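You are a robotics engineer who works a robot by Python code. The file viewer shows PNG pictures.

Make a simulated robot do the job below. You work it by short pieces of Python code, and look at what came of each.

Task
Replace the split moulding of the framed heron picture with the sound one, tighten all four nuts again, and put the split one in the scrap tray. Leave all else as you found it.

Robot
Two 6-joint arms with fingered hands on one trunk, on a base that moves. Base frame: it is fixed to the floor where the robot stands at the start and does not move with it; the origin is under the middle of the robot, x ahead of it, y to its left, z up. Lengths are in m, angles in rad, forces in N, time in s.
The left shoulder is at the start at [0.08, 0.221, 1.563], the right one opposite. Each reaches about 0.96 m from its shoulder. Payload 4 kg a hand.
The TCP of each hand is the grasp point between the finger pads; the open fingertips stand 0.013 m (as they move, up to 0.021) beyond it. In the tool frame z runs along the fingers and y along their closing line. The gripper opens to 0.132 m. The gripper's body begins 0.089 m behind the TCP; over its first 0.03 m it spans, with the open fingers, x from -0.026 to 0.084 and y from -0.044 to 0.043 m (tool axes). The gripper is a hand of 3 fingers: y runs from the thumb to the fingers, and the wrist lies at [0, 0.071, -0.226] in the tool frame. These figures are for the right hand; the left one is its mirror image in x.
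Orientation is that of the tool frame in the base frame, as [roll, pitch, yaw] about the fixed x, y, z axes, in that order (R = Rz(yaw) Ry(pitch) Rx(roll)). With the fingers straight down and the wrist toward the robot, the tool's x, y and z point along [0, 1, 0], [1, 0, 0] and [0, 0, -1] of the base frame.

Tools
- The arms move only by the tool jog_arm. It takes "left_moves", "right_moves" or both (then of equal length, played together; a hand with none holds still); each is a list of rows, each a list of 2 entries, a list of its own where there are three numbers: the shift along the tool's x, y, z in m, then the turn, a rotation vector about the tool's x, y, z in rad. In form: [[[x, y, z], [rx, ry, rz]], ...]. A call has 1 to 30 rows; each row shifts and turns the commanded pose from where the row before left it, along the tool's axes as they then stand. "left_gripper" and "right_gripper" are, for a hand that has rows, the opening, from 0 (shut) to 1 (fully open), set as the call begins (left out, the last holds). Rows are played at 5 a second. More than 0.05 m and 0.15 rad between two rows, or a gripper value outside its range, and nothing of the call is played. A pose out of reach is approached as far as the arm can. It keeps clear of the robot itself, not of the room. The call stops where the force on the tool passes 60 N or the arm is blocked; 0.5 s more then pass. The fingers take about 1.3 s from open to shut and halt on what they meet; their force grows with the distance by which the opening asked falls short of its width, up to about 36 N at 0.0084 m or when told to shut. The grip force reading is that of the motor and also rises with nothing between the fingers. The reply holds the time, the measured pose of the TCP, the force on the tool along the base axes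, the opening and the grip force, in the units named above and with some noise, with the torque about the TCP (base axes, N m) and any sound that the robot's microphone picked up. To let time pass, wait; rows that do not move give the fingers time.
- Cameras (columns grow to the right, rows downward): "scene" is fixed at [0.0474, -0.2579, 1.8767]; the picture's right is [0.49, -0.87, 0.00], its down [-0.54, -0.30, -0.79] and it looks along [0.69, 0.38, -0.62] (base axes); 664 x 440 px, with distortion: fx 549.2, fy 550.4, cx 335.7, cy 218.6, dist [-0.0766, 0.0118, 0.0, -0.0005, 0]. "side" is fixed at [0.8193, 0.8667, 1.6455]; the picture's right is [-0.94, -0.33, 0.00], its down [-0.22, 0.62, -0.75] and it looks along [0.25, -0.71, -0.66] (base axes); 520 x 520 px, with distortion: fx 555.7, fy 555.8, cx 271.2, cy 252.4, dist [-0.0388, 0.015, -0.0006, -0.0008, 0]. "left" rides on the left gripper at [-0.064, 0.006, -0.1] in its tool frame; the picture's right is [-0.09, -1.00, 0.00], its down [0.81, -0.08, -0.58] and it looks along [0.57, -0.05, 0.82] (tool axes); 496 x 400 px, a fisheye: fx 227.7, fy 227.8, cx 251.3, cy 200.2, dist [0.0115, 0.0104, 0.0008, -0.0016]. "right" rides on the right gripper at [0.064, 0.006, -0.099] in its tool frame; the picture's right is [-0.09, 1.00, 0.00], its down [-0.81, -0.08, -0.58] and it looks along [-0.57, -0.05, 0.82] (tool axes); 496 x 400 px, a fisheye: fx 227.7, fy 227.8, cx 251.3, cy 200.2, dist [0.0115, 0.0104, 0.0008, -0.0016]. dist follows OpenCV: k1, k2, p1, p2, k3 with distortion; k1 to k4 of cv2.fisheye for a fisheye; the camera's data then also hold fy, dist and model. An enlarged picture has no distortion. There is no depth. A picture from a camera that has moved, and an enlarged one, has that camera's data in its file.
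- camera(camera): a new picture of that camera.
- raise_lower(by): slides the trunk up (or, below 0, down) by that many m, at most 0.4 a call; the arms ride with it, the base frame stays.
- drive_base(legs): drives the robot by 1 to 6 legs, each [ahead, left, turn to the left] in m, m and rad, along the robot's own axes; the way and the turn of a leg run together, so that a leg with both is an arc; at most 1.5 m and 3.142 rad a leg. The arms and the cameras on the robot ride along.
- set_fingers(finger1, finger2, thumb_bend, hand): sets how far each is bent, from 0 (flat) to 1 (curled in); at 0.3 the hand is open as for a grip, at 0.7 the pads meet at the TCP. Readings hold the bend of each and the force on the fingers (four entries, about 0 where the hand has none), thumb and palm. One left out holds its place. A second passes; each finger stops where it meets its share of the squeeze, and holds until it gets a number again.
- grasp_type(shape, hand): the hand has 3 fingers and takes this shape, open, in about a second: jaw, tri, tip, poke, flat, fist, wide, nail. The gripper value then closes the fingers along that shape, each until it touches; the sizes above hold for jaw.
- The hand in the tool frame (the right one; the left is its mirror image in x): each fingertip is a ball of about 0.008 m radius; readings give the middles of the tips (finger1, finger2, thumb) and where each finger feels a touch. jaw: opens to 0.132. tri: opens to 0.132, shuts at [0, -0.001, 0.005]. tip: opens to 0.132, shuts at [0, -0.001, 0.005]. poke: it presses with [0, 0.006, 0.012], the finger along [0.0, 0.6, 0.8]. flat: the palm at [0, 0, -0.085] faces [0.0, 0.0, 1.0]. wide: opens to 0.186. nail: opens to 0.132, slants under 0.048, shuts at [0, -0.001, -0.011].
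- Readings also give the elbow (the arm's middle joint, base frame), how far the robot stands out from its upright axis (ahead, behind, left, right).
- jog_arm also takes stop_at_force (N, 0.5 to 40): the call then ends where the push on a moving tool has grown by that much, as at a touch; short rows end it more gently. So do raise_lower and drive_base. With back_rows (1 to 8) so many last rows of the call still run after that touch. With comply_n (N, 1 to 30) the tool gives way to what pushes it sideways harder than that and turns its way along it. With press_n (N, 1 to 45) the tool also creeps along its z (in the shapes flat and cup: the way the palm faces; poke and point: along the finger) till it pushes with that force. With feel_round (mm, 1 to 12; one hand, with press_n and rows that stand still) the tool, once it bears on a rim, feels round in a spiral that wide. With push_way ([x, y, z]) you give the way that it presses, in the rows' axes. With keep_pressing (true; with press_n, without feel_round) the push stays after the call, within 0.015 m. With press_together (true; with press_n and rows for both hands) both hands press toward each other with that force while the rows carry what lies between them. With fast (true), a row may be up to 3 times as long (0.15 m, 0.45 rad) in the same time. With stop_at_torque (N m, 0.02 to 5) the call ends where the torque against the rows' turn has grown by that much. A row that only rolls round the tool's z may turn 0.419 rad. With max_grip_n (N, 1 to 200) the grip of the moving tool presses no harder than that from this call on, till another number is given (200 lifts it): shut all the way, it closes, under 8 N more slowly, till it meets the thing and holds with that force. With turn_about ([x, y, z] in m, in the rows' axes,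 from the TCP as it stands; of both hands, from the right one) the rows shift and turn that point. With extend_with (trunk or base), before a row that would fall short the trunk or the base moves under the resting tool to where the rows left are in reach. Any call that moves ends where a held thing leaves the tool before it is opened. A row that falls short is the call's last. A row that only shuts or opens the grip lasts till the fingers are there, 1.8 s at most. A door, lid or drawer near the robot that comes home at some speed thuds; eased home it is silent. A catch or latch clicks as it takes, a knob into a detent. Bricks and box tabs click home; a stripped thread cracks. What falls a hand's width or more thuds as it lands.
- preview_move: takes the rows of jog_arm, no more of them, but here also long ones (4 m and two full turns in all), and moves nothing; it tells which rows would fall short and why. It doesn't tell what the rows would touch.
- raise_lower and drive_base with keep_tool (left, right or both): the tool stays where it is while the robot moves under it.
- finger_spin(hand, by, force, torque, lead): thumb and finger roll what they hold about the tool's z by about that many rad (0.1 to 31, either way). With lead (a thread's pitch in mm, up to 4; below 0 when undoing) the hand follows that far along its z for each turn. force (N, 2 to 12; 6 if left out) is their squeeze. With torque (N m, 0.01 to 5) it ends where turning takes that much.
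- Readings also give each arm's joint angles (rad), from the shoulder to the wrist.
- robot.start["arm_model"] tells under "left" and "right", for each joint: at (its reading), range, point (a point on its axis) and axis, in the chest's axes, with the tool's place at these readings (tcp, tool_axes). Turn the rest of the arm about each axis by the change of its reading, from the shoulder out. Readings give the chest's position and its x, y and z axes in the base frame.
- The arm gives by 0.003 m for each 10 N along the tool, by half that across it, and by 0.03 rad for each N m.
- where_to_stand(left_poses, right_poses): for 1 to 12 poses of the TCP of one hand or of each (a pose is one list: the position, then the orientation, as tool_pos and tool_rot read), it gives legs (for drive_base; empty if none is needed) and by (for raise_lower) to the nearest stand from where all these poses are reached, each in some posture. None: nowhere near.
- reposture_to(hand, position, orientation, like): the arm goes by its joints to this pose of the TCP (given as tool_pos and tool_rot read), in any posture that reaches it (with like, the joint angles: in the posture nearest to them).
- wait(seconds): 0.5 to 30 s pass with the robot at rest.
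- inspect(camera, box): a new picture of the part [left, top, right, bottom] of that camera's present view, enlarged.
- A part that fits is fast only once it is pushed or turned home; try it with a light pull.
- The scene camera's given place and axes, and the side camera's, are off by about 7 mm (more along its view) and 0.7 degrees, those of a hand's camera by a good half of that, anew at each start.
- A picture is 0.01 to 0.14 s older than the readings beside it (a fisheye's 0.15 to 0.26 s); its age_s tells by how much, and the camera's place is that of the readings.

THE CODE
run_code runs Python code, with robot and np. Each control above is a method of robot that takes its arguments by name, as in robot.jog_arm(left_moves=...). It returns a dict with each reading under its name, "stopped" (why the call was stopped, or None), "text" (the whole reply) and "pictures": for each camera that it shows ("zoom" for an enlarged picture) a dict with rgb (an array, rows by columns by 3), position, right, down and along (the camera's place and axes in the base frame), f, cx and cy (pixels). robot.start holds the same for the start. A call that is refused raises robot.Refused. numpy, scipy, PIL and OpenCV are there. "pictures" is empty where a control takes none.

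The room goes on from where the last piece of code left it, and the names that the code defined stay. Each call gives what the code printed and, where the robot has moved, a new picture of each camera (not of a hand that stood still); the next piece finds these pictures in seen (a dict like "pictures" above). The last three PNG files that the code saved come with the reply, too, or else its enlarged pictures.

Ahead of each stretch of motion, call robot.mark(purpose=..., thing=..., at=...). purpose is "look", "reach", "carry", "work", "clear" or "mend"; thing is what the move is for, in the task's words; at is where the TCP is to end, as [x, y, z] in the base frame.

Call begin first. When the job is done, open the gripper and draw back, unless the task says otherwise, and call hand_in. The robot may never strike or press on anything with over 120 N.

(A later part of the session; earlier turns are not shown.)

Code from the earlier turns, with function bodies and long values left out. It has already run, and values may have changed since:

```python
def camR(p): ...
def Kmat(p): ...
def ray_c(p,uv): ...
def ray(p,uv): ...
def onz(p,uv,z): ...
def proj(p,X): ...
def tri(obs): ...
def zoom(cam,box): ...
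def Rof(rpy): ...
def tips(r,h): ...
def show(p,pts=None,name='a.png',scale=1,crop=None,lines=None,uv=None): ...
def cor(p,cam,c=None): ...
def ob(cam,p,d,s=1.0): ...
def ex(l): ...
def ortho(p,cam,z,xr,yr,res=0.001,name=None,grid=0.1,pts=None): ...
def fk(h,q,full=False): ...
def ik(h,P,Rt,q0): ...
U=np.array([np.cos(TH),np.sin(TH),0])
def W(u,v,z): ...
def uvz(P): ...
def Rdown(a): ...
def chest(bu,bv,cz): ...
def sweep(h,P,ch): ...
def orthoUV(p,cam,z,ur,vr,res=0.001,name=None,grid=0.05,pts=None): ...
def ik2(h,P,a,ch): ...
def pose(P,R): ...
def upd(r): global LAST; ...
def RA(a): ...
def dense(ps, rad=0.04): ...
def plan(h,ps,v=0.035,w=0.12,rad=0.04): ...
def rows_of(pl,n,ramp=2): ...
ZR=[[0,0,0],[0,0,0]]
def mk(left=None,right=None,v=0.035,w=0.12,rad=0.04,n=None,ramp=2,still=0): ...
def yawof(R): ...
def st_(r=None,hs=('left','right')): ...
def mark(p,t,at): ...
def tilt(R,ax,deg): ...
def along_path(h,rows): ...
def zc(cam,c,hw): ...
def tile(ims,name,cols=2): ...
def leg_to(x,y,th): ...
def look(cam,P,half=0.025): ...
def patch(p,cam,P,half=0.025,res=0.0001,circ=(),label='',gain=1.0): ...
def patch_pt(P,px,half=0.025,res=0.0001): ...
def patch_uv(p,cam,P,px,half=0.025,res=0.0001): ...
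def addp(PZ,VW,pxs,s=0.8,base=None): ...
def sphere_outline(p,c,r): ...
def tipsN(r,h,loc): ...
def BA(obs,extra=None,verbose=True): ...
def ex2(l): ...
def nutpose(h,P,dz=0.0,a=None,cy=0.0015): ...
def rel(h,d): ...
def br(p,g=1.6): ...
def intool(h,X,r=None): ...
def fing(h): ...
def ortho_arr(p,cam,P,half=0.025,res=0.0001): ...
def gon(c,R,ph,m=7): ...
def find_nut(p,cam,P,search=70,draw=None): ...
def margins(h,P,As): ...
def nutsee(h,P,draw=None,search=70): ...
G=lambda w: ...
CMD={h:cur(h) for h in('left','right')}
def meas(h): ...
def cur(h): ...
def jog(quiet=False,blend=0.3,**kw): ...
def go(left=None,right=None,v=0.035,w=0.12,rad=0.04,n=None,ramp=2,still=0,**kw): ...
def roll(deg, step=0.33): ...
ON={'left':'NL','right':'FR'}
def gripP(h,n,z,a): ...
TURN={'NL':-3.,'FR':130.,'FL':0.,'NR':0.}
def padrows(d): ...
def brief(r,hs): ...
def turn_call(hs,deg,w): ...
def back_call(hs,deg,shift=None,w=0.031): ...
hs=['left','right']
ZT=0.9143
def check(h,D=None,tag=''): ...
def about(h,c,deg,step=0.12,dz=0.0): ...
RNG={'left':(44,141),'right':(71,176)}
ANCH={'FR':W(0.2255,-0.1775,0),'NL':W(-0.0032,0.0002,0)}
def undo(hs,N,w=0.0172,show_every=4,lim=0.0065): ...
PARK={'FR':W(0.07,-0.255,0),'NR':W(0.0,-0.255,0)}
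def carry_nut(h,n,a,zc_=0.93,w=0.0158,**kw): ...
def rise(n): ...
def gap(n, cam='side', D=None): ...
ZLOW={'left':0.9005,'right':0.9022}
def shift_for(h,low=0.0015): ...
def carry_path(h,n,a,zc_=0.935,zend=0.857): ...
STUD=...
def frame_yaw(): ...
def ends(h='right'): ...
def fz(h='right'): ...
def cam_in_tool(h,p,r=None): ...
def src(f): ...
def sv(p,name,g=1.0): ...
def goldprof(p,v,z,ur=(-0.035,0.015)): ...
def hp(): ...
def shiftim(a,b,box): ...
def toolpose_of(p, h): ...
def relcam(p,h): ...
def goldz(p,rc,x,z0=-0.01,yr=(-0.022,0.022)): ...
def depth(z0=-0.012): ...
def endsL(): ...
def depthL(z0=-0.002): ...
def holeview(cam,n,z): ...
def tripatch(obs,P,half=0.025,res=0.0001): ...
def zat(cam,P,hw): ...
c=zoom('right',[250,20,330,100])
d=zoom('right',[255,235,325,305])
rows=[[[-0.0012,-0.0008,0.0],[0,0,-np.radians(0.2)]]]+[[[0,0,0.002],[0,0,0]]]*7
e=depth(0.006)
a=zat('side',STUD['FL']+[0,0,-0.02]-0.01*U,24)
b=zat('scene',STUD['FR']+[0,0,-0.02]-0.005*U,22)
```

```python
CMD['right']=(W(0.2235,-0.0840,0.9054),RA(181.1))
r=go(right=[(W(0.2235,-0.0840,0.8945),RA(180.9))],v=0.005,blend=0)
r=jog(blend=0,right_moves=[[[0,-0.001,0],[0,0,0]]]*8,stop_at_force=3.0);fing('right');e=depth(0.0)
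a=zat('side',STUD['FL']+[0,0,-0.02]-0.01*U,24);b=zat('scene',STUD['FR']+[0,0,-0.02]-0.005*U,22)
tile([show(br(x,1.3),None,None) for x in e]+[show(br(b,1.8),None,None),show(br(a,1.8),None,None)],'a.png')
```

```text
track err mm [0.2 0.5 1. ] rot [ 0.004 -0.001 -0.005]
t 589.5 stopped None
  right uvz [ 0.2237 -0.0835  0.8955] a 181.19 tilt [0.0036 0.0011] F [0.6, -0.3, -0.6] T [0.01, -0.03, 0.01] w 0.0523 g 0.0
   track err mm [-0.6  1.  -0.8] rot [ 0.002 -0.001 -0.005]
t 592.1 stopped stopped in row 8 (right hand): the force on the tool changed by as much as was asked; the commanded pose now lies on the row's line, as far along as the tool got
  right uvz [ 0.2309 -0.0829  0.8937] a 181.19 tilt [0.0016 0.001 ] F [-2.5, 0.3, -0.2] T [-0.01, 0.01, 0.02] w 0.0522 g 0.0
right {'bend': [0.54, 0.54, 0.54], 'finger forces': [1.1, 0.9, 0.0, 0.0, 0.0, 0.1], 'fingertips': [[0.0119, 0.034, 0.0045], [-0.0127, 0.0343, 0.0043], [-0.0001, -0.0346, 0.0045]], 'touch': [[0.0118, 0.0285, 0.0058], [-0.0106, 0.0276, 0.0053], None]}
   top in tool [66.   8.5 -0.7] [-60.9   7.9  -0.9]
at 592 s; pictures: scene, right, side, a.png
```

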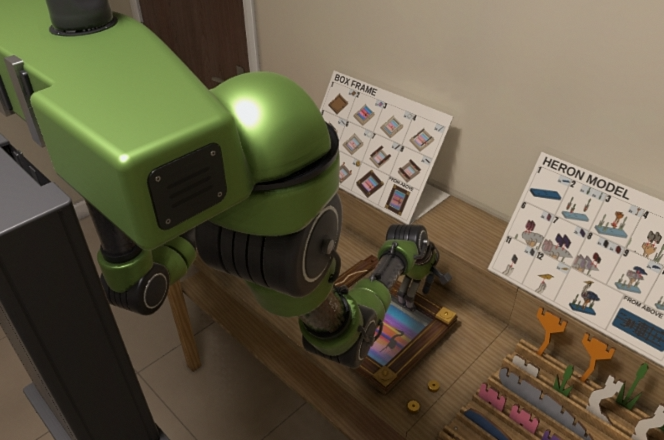

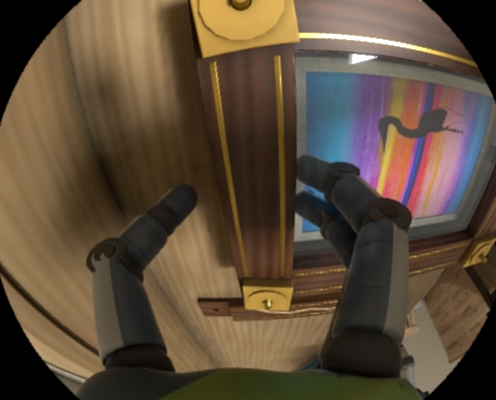

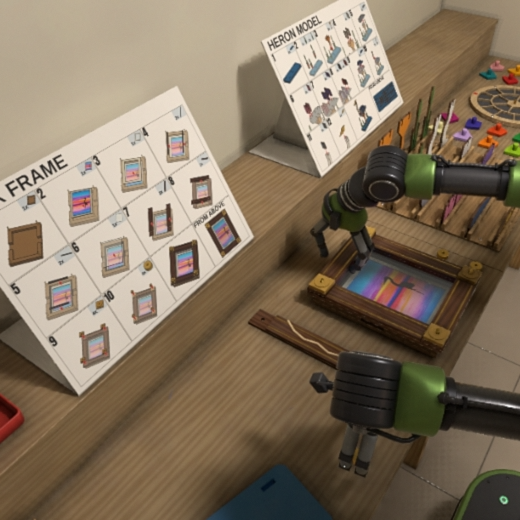

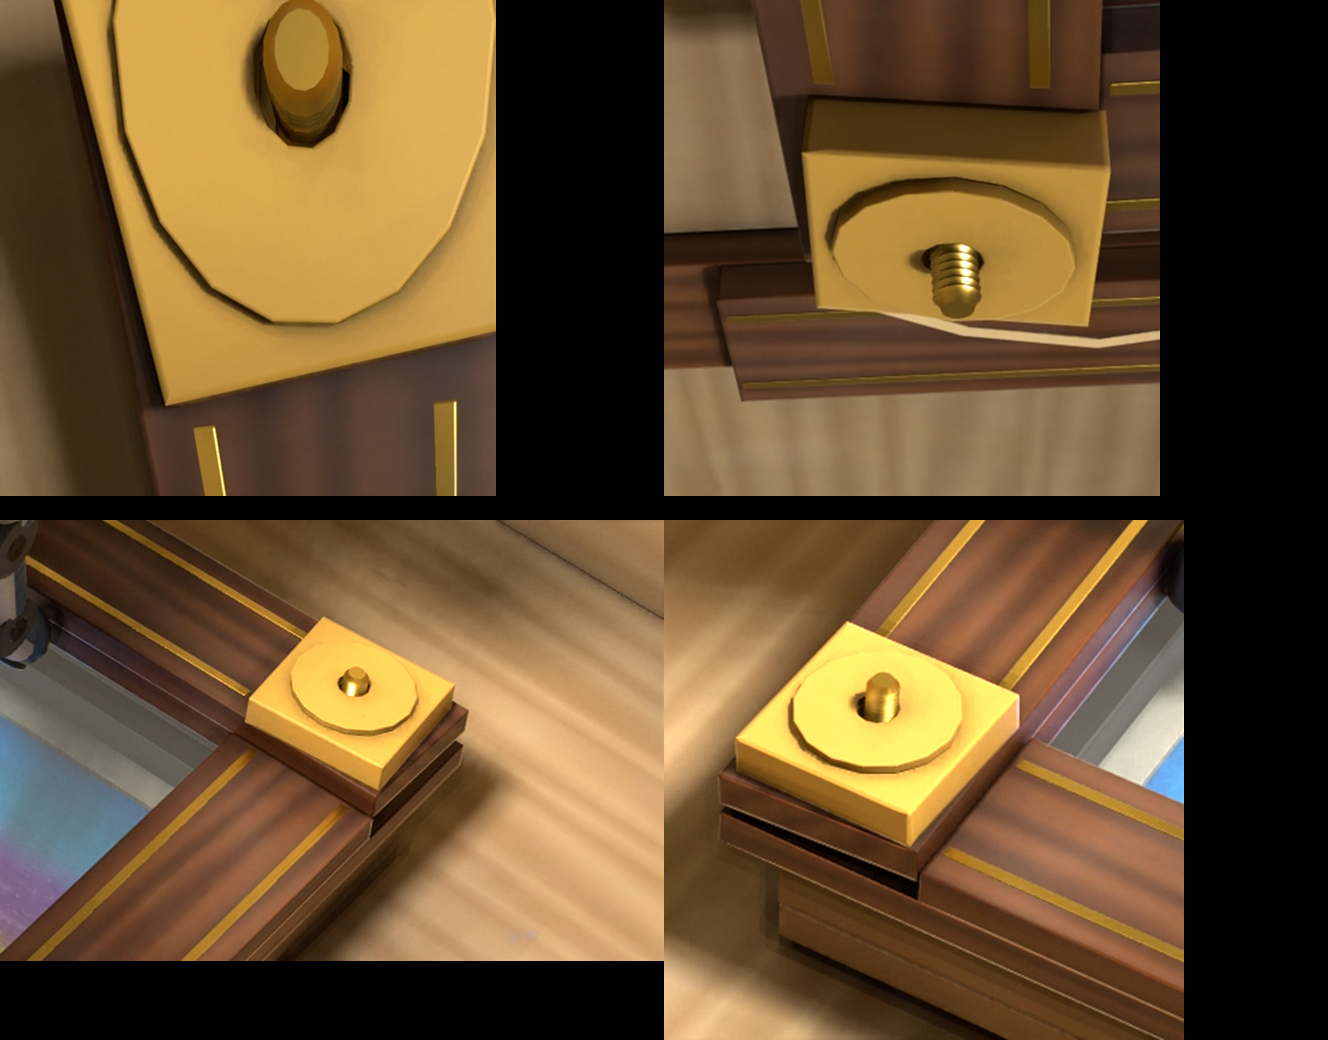

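```python
show(br(b,1.8),None,'a.png',scale=2);show(br(a,1.8),None,'b.png',scale=2)
c=zoom('right',[275,15,325,65]);show(br(c,1.6),None,'c.png',scale=1.5)
```

```text
at 592 s; pictures: a.png, b.png, c.png
```

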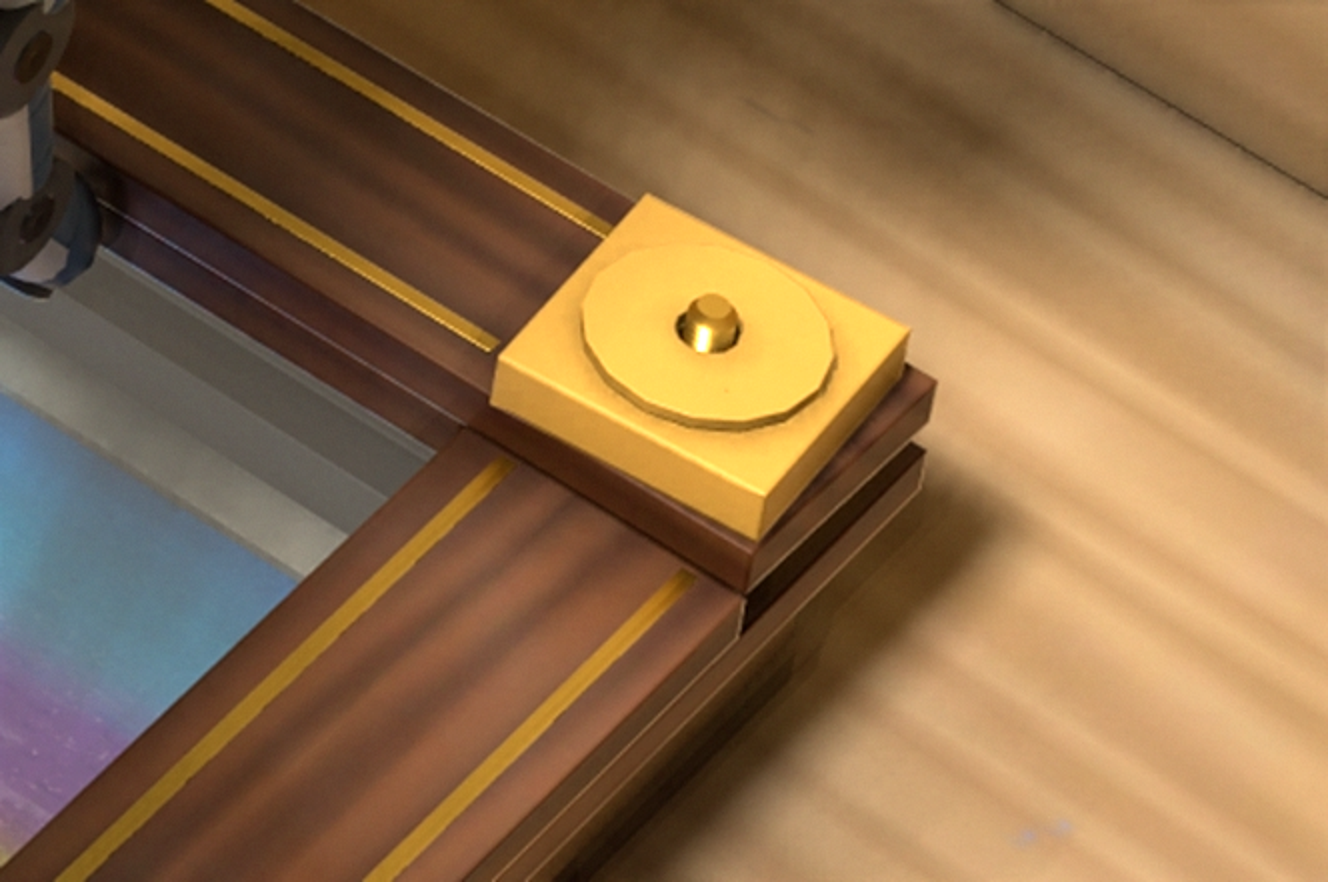

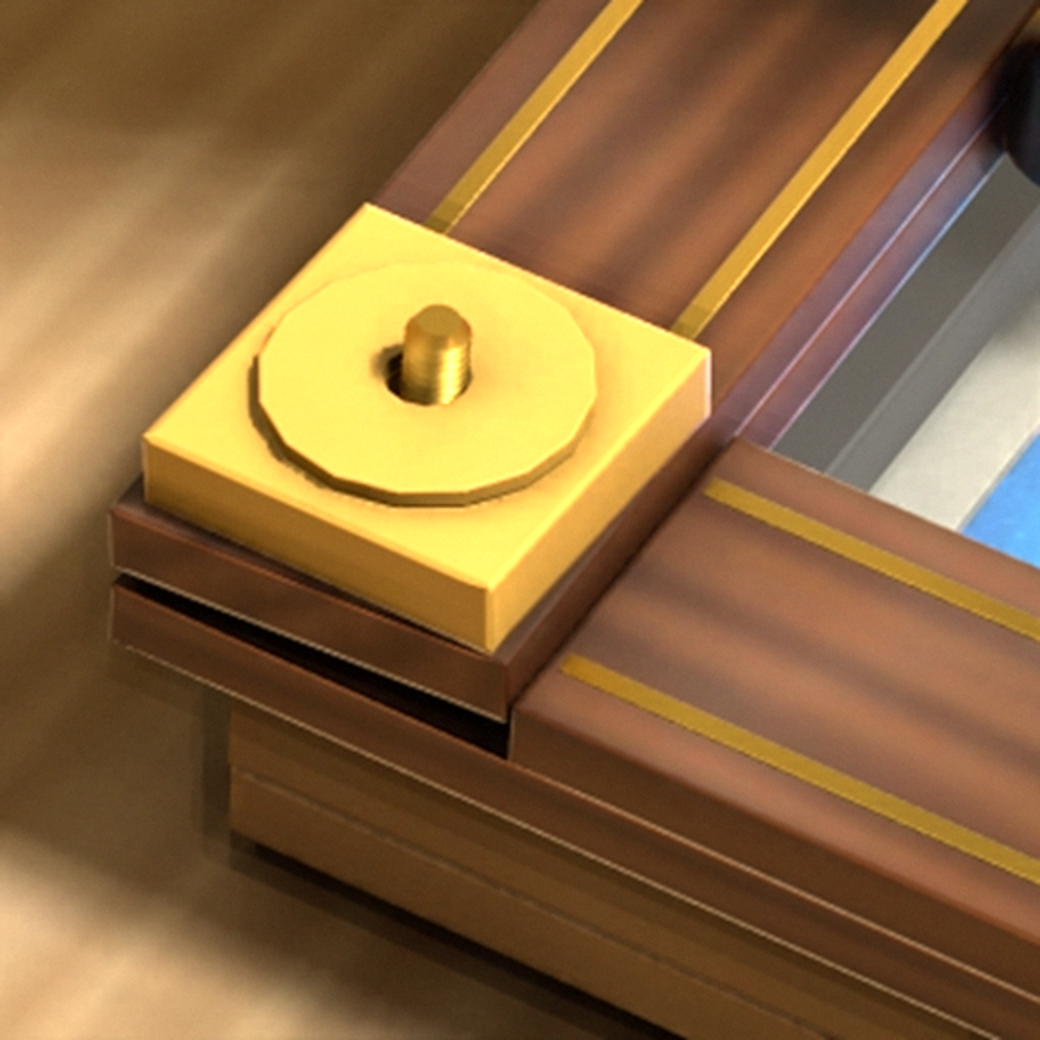

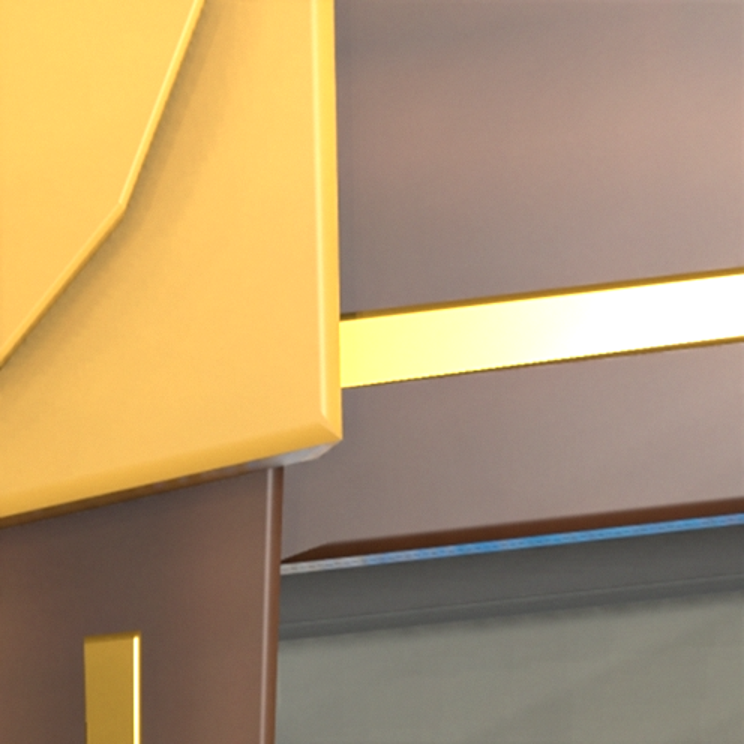

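```python
r=jog(blend=0,right_moves=[[[0,0,0.001],[0,0,0]],[[0,0,0.001],[0,0,0]],ZR,[[0,0.002,0],[0,0,0]],[[0,0.003,-0.001],[0,0,0]],ZR,ZR]);fing('right');e=depth(0.0)
a=zat('side',STUD['FL']+[0,0,-0.02]-0.01*U,24);b=zat('scene',STUD['FR']+[0,0,-0.02]-0.005*U,22)
tile([show(br(x,1.3),None,None) for x in e]+[show(br(b,1.8),None,None),show(br(a,1.8),None,None)],'a.png')
```

```text
track err mm [ 0.8 -0.4 -0.1] rot [ 0.002 -0.     0.   ]
t 593.8 stopped None
  right uvz [ 0.2267 -0.0834  0.8926] a 181.19 tilt [0.0036 0.0011] F [0.3, -0.7, 0.5] T [-0.03, -0.03, 0.01] w 0.0522 g 0.1
right {'mean force': [0.0, 0.02, 0.04], 'bend': [0.55, 0.54, 0.54], 'finger forces': [0.2, 0.0, 0.0, 0.0, 0.1, 0.0], 'fingertips': [[0.0122, 0.0333, 0.005], [-0.0127, 0.0343, 0.0043], [-0.0001, -0.0346, 0.0045]]}
   top in tool [66.   5.2 -0.5] [-61.7   4.3  -0.2]
at 594 s; pictures: scene, right, side, a.png
```

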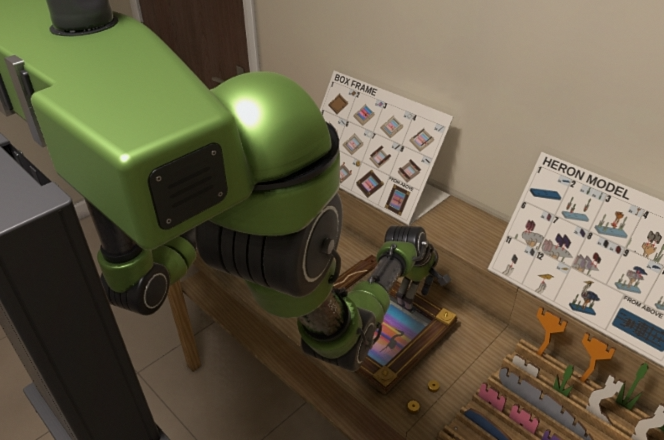

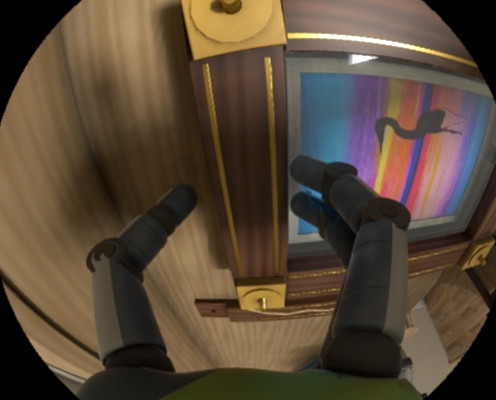

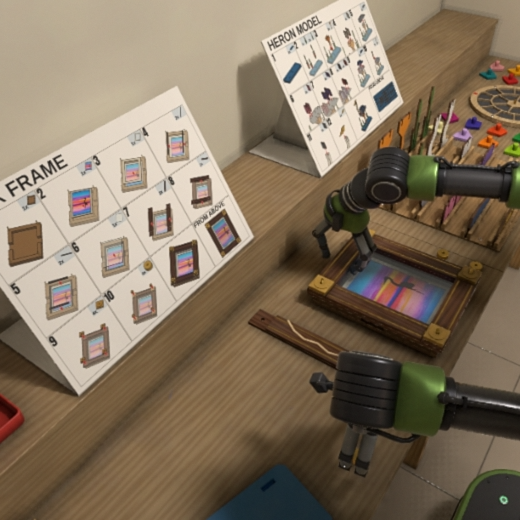

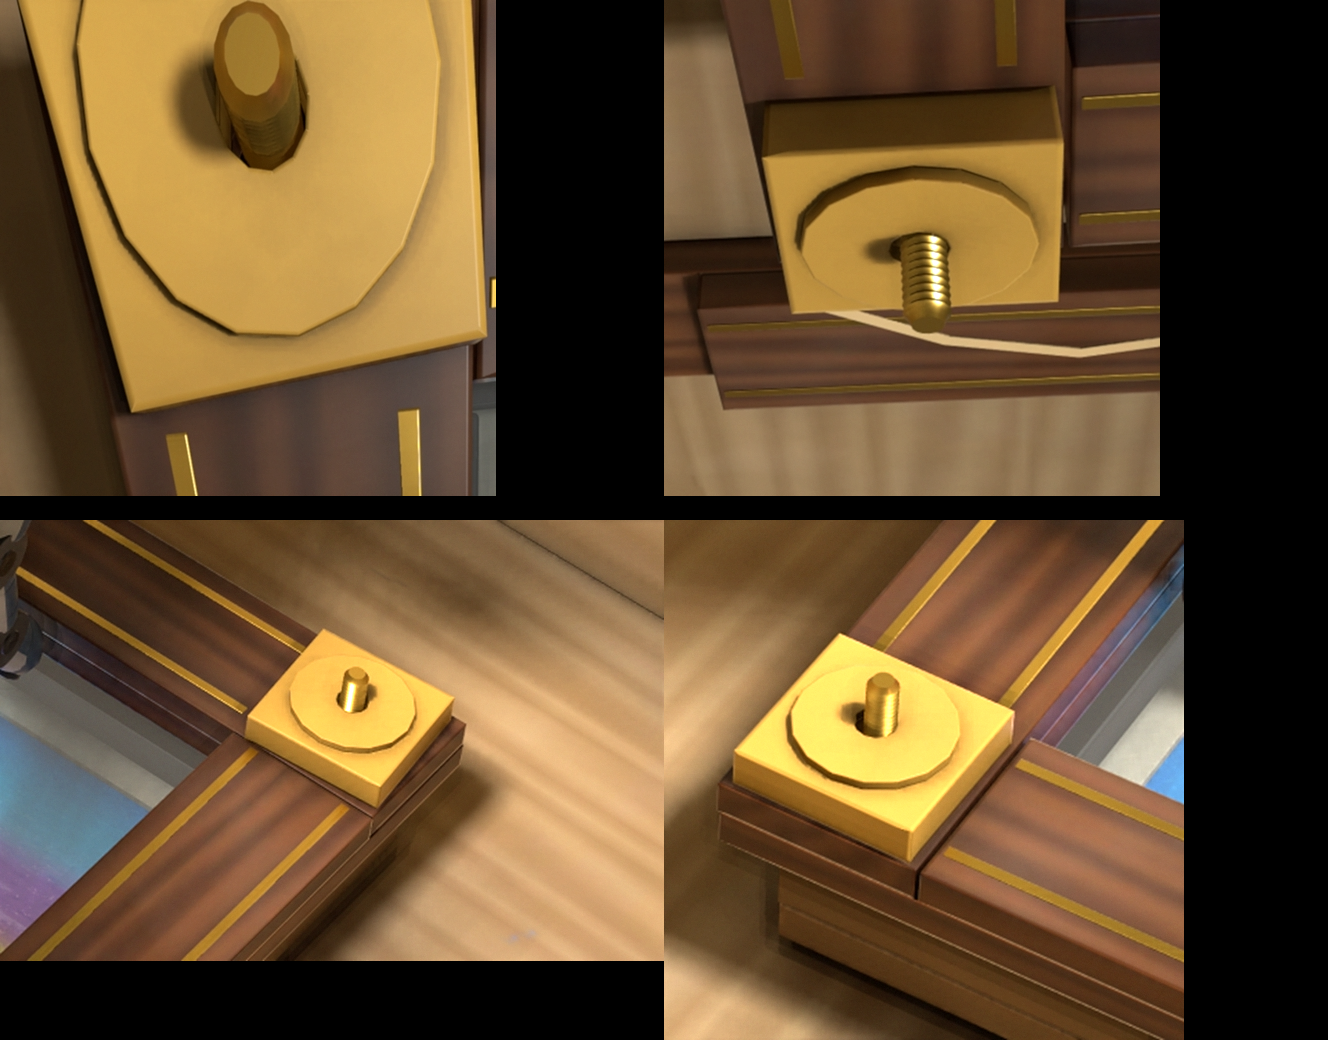

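```python
D=[]
for cam,n in [('side','FL'),('scene','FR'),('side','NL'),('scene','NR')]:
    p=look(cam,STUD[n]-[0,0,0.01],0.04)
    D.append(patch(p,cam,STUD[n],half=0.025,res=0.000125,circ=(0.0019,),label='%s %s top'%(n,cam),gain=1.2))
    D.append(patch(p,cam,STUD[n]*[1,1,0]+[0,0,0.902],half=0.025,res=0.000125,circ=(0.004,),label='%s %s plate'%(n,cam),gain=1.2))
tile(D,'a.png',4)
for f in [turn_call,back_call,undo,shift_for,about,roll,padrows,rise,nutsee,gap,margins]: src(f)
print('ANCH',{k:(uvz(v) if np.size(v)==3 else v) for k,v in ANCH.items()},'RNG',RNG,'ZLOW',ZLOW,'TURN',TURN,'ON',ON,'ZT',ZT)
```

```text
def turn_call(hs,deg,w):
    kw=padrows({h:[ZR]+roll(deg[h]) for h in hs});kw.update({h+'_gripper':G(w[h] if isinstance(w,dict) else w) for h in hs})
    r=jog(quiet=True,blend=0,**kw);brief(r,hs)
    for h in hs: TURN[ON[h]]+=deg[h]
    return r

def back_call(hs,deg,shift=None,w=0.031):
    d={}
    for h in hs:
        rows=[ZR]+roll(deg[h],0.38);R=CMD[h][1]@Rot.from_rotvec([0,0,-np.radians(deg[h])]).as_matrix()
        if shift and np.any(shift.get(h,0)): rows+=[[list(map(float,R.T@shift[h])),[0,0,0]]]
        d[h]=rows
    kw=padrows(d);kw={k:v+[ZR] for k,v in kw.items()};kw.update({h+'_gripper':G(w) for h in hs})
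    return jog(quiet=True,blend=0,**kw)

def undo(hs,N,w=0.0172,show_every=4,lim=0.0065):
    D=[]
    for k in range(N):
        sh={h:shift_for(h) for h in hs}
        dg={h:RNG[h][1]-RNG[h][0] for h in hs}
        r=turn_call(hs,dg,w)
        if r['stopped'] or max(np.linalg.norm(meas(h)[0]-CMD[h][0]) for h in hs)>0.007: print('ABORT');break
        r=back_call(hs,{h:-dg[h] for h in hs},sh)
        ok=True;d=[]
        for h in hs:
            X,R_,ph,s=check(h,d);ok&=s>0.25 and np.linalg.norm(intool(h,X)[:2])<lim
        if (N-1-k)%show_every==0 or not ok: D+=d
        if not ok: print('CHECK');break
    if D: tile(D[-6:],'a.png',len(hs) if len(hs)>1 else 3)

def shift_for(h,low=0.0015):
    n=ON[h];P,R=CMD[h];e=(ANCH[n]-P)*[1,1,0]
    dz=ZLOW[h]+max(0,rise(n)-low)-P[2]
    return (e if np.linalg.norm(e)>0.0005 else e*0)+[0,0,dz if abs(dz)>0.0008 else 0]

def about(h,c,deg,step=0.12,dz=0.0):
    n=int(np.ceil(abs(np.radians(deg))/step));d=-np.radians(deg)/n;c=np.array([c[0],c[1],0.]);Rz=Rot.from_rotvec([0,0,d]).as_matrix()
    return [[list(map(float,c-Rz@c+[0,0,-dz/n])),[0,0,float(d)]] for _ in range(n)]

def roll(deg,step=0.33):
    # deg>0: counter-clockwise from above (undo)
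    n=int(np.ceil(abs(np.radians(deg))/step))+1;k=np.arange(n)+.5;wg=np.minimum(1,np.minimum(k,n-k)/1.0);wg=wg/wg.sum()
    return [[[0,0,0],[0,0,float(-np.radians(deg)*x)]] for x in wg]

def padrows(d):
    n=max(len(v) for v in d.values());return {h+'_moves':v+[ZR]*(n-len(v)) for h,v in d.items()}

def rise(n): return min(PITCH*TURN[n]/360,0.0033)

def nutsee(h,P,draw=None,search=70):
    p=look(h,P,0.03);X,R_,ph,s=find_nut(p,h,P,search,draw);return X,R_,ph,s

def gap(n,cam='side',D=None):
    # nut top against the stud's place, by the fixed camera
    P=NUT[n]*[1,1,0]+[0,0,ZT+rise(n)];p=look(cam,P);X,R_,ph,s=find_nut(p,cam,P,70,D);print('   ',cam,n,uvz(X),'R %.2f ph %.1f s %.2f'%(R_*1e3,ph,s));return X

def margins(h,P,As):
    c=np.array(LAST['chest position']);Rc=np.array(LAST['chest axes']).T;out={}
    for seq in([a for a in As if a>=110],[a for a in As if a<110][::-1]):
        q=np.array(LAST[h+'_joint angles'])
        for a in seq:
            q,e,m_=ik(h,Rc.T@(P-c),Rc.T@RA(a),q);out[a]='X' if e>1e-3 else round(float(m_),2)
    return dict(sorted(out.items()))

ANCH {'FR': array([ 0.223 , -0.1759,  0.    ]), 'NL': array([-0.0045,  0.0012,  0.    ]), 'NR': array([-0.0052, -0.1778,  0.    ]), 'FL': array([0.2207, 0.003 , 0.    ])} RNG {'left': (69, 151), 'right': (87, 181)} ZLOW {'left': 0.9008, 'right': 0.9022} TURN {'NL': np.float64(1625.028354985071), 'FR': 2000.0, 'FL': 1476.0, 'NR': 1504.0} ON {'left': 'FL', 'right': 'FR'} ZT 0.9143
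at 594 s; pictures: a.png
```

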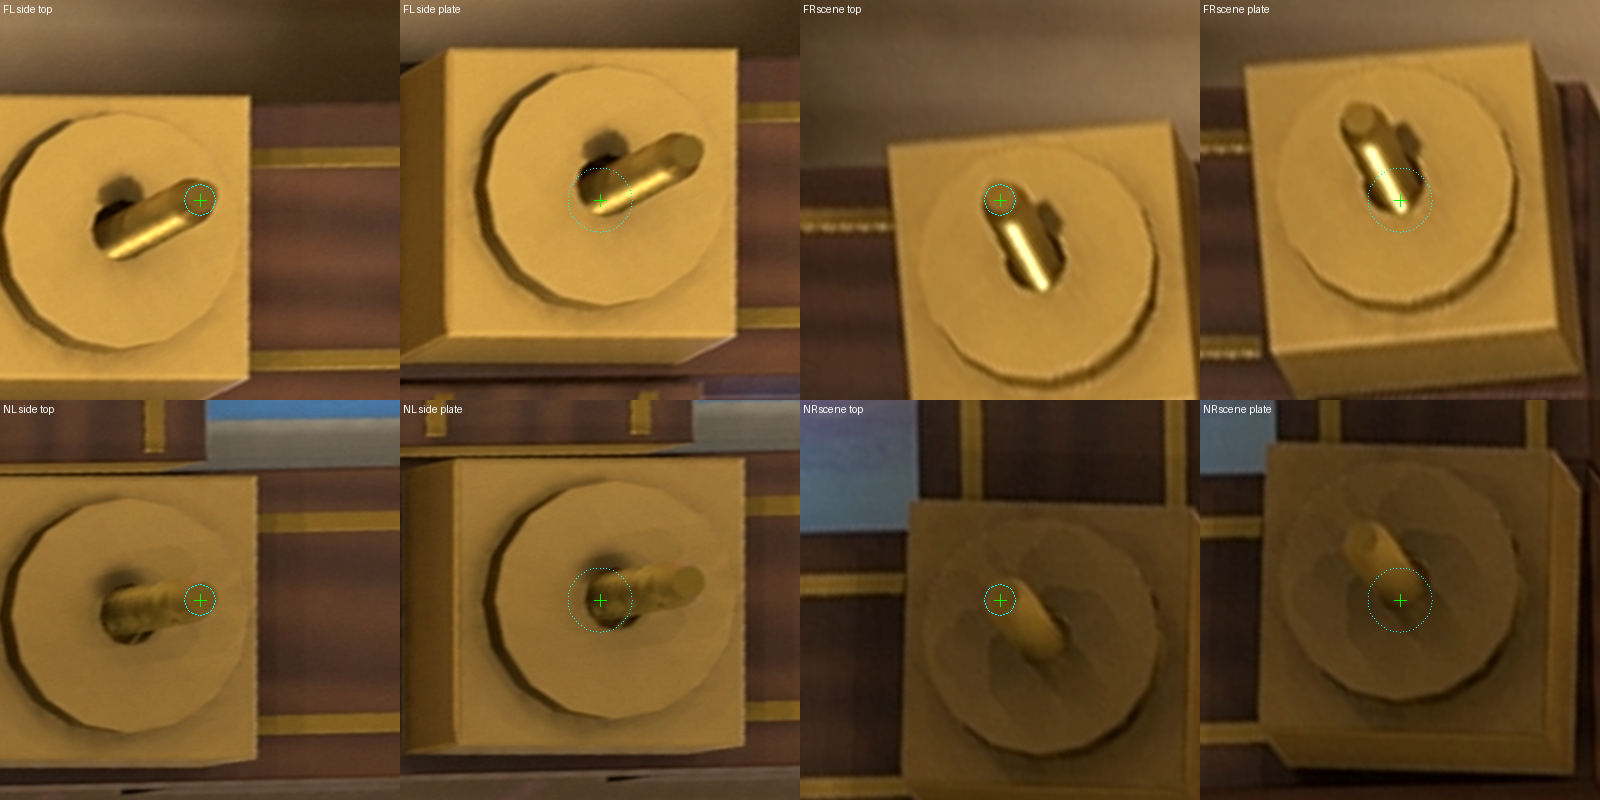

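```python
D=[]
for n,cam in(('NL','side'),('FR','scene'),('NR','scene'),('FR','side')):
    P=PARK[n]*[1,1,0]+[0,0,0.862];p=look(cam,P);X,R_,ph,s=find_nut(p,cam,P,90,D);print('parked',n,cam,uvz(X),round(R_*1e3,2),round(ph,1),round(s,2))
tile(D,'b.png',4)
mark('reach','nuts',PARK['FR']*[1,1,0]+[0,0,0.85])
P,R=cur('right');pl=PARK['NL']*[1,1,0];pr=PARK['FR']*[1,1,0]
r=go(right=[(W(0.224,-0.0834,0.945),R),(pr+0.02*U+[0,0,0.94],RA(166)),(pr+[0,0,0.895],RA(165))],left=[(pl+[0,0,0.895],RA(100))],v=0.03,rad=[0.022,0.025],ramp=2,blend=0)
for h in hs: upd(robot.grasp_type(shape='nail',hand=h))
r=go(right=[(pr+[0,0,0.872],RA(165))],left=[(pl+[0,0,0.872],RA(100))],n=5,still=2,left_gripper=G(0.035),right_gripper=G(0.035),blend=0)
D=[]
for h,P in(('left',pl),('right',pr)):
    X,R_,ph,s=nutsee(h,P+[0,0,0.8615],D,70);print(h,uvz(X),round(R_*1e3,2),round(ph,1),round(s,2),'tool',np.round(intool(h,X)*1e3,1))
tile(D,'a.png',2)
```

```text
parked NL side [-0.0013  0.1706  0.862 ] 12.52 17.5 0.18
parked FR scene [-0.0013 -0.2558  0.862 ] 12.6 14.3 0.5
parked NR scene [ 0.0703 -0.2559  0.862 ] 12.39 20.5 0.34
parked FR side [-0.0013 -0.2546  0.862 ] 12.56 14.3 0.34
   track err mm [-0.5 -0.8  1. ] rot [-0.006 -0.005 -0.002]
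   track err mm [-0.9  1.3  0.8] rot [ 0.003  0.001 -0.001]
t 597.1 stopped None
  left uvz [-0.0018  0.1724  0.896 ] a 100.11 tilt [0.0039 0.0064] F [-0.1, 0.2, 0.3] T [-0.01, -0.03, 0.0] w 0.0553 g 0.2
  right uvz [-0.0022 -0.2533  0.8958] a 165.03 tilt [ 0.0022 -0.0016] F [-0.2, -0.2, 0.2] T [0.01, -0.01, 0.0] w 0.0522 g 0.0
   track err mm [-1.1 -0.1 -0.3] rot [-0.006 -0.005 -0.002]
   track err mm [ 1.9 -1.   1.1] rot [ 0.003  0.001 -0.001]
t 600.9 stopped None
  left uvz [-0.0024  0.173   0.8717] a 100.11 tilt [0.0039 0.0064] F [0.6, 0.0, 0.1] T [0.0, 0.02, -0.05] w 0.0361 g 0.1
  right uvz [ 0.0006 -0.2556  0.8731] a 165.03 tilt [ 0.0022 -0.0016] F [0.8, -0.2, -0.5] T [-0.01, -0.02, 0.01] w 0.0311 g 0.0
left [0.0002 0.1742 0.8615] 11.89 20.2 0.63 tool [-2.6  0.6 10.2]
right [-0.0003 -0.2568  0.8615] 12.68 14.9 0.46 tool [ 1.5  0.6 11.6]
at 601 s; pictures: scene, right, left, side, b.png, a.png
```

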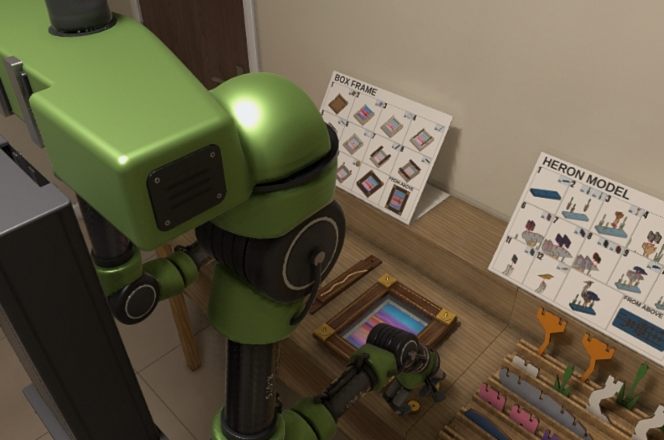

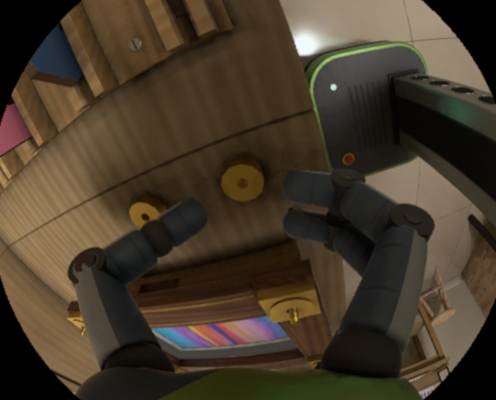

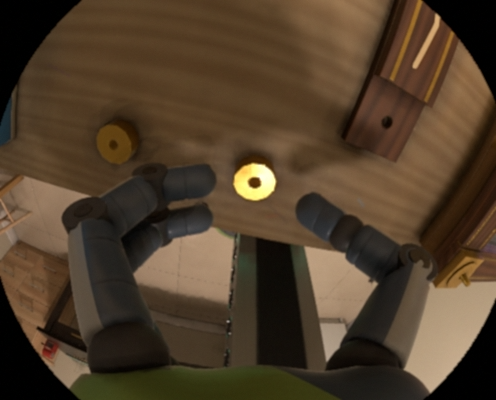

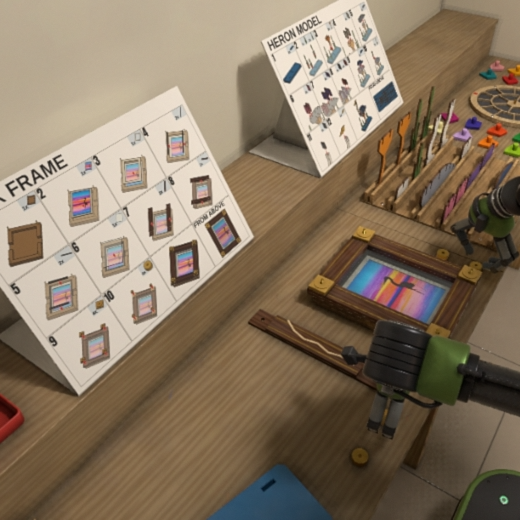

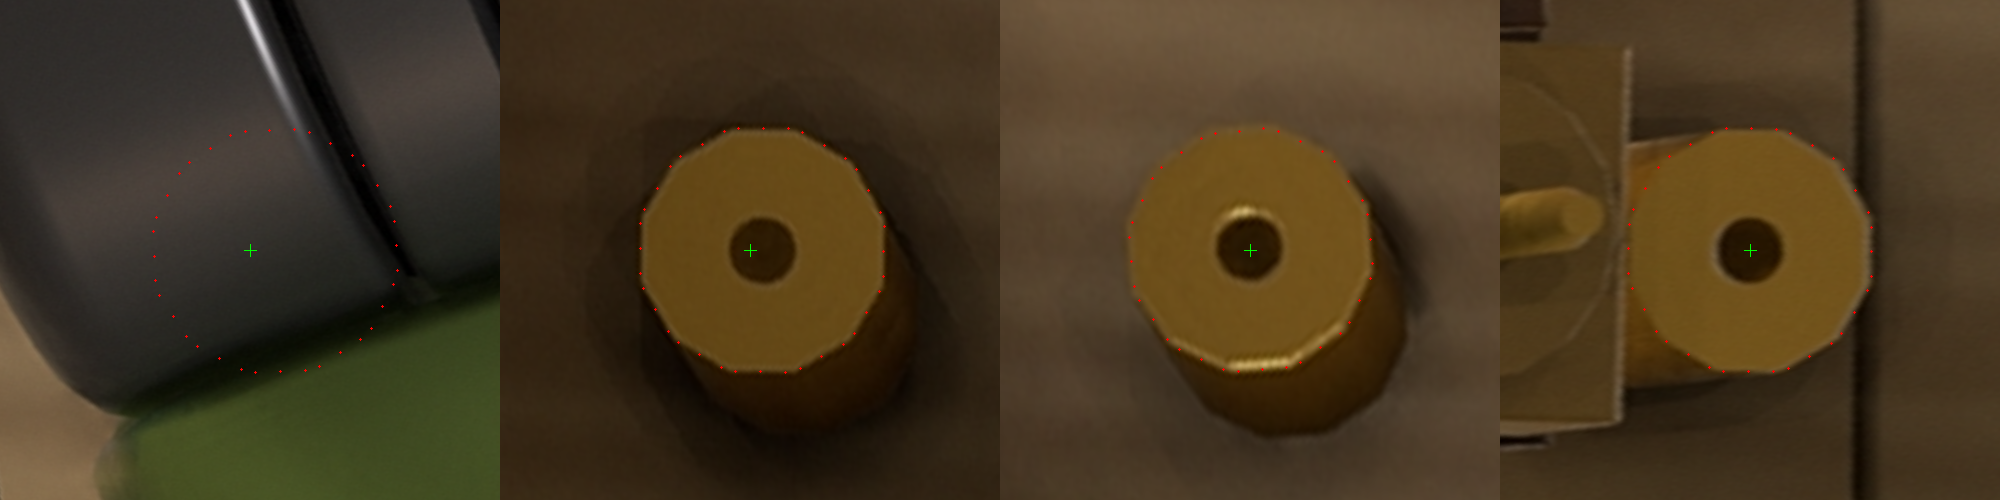

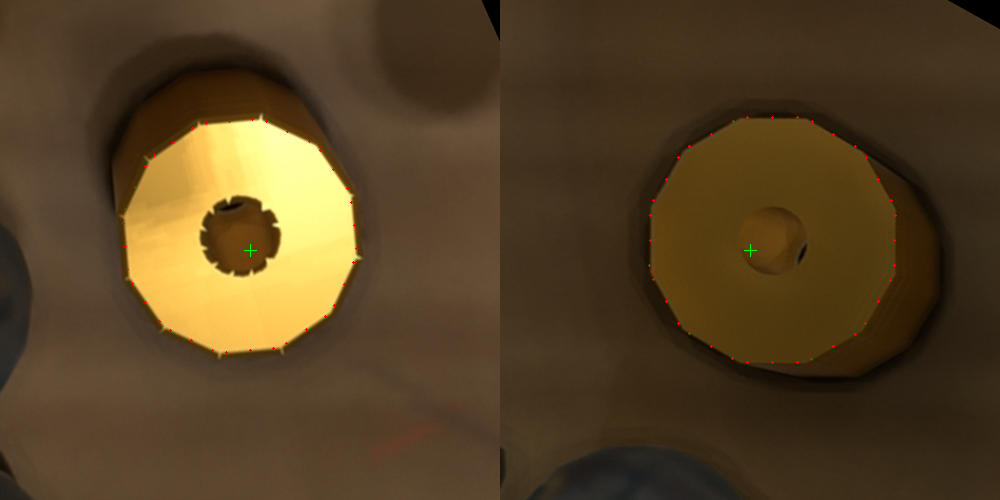

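```python
def steps(d,n): return [[list(map(float,np.array(d)/n)),[0,0,0]] for _ in range(n)]
r=jog(blend=0,left_moves=steps([-0.0018,0.0004,0.0195],3),right_moves=steps([0.001,0.0005,0.0195],3))
r=jog(blend=0,left_moves=[ZR]*3,right_moves=[ZR]*3,press_n=3);fing('left');fing('right')
r=jog(blend=0,left_moves=[ZR]*7,right_moves=[ZR]*7,press_n=3,left_gripper=0.0,right_gripper=0.0,max_grip_n=5);fing('left');fing('right')
def nz(h): return show(br(zoom(h,[185,130,315,250]),1.4),None,None)
tile([nz(h) for h in hs],'a.png')
```

```text
track err mm [ 0.1  0.9 -1.3] rot [-0.006 -0.003 -0.002]
   track err mm [-0.8 -1.3  2.3] rot [ 0.004  0.001 -0.001]
t 602.0 stopped None
  left uvz [0.0006 0.1748 0.8512] a 100.11 tilt [0.002 0.006] F [0.0, 0.2, -0.4] T [0.0, -0.01, -0.03] w 0.0347 g 0.2
  right uvz [-0.0028 -0.2567  0.8548] a 165.03 tilt [ 0.0032 -0.0019] F [0.1, 1.3, 0.1] T [0.01, 0.02, -0.01] w 0.0347 g 0.0
   track err mm [-0.7 -1.  -3.9] rot [-0.006 -0.005 -0.002]
   track err mm [-0.4 -1.  -1.2] rot [ 0.003  0.001 -0.001]
t 603.0 stopped None
  left uvz [-0.0003  0.1729  0.8486] a 100.11 tilt [0.0039 0.0064] F [0.0, 0.1, 0.7] T [0.03, -0.02, 0.02] w 0.0347 g 0.1
  right uvz [-0.0025 -0.2564  0.8513] a 165.03 tilt [ 0.0022 -0.0016] F [0.3, 0.2, 0.6] T [0.0, 0.01, -0.03] w 0.0347 g 0.0
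left {'mean force': [0.0, 0.26, -0.06], 'bend': [0.64, 0.64, 0.48], 'finger forces': [0.0, 0.1, 0.0, 0.0, 0.1, 0.0], 'fingertips': [[-0.0118, 0.0255, -0.0095], [0.0118, 0.0253, -0.0103], [0.0, -0.0265, -0.0129]]}
right {'mean force': [-0.09, -0.47, -0.01], 'bend': [0.64, 0.64, 0.48], 'finger forces': [0.0, 0.0, 0.1, 0.0, 0.0, 0.0], 'fingertips': [[0.0126, 0.0251, -0.0108], [-0.0124, 0.0266, -0.0105], [0.0004, -0.0253, -0.0132]]}
   track err mm [-1.3  0.8 -0.2] rot [0. 0. 0.]
   track err mm [-0.2  0.4 -1.5] rot [ 0.001 -0.002  0.   ]
t 606.2 stopped None
  left uvz [-0.0015  0.1737  0.8484] a 100.11 tilt [0.0039 0.0064] F [-1.1, 0.6, 3.9] T [0.04, -0.02, 0.02] w 0.0155 g 5.2
  right uvz [-0.0027 -0.2561  0.8498] a 165.03 tilt [0.0037 0.    ] F [0.8, -0.1, 3.6] T [0.04, 0.05, 0.05] w 0.016 g 5.4
left {'mean force': [-0.05, -0.19, 3.07], 'bend': [0.71, 0.7, 0.5], 'finger forces': [2.8, 4.0, 0.0, 0.0, 7.8, 0.1], 'fingertips': [[-0.0117, 0.0148, -0.0115], [0.0119, 0.0173, -0.0101], [-0.0004, -0.0164, -0.0121]], 'touch': [[-0.0073, 0.0096, -0.0062], [0.0076, 0.013, -0.0061], [0.0016, -0.0108, -0.0099]]}
right {'mean force': [0.4, -0.87, 2.87], 'bend': [0.71, 0.71, 0.51], 'finger forces': [2.7, 3.3, 0.0, 0.0, 6.3, 0.1], 'fingertips': [[0.0117, 0.0164, -0.0118], [-0.0122, 0.0162, -0.0111], [-0.0001, -0.0168, -0.0125]], 'touch': [[0.0067, 0.0103, -0.0057], [-0.0069, 0.0111, -0.0062], [0.0007, -0.0101, -0.0103]]}
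at 606 s; pictures: scene, right, left, side, a.png
```

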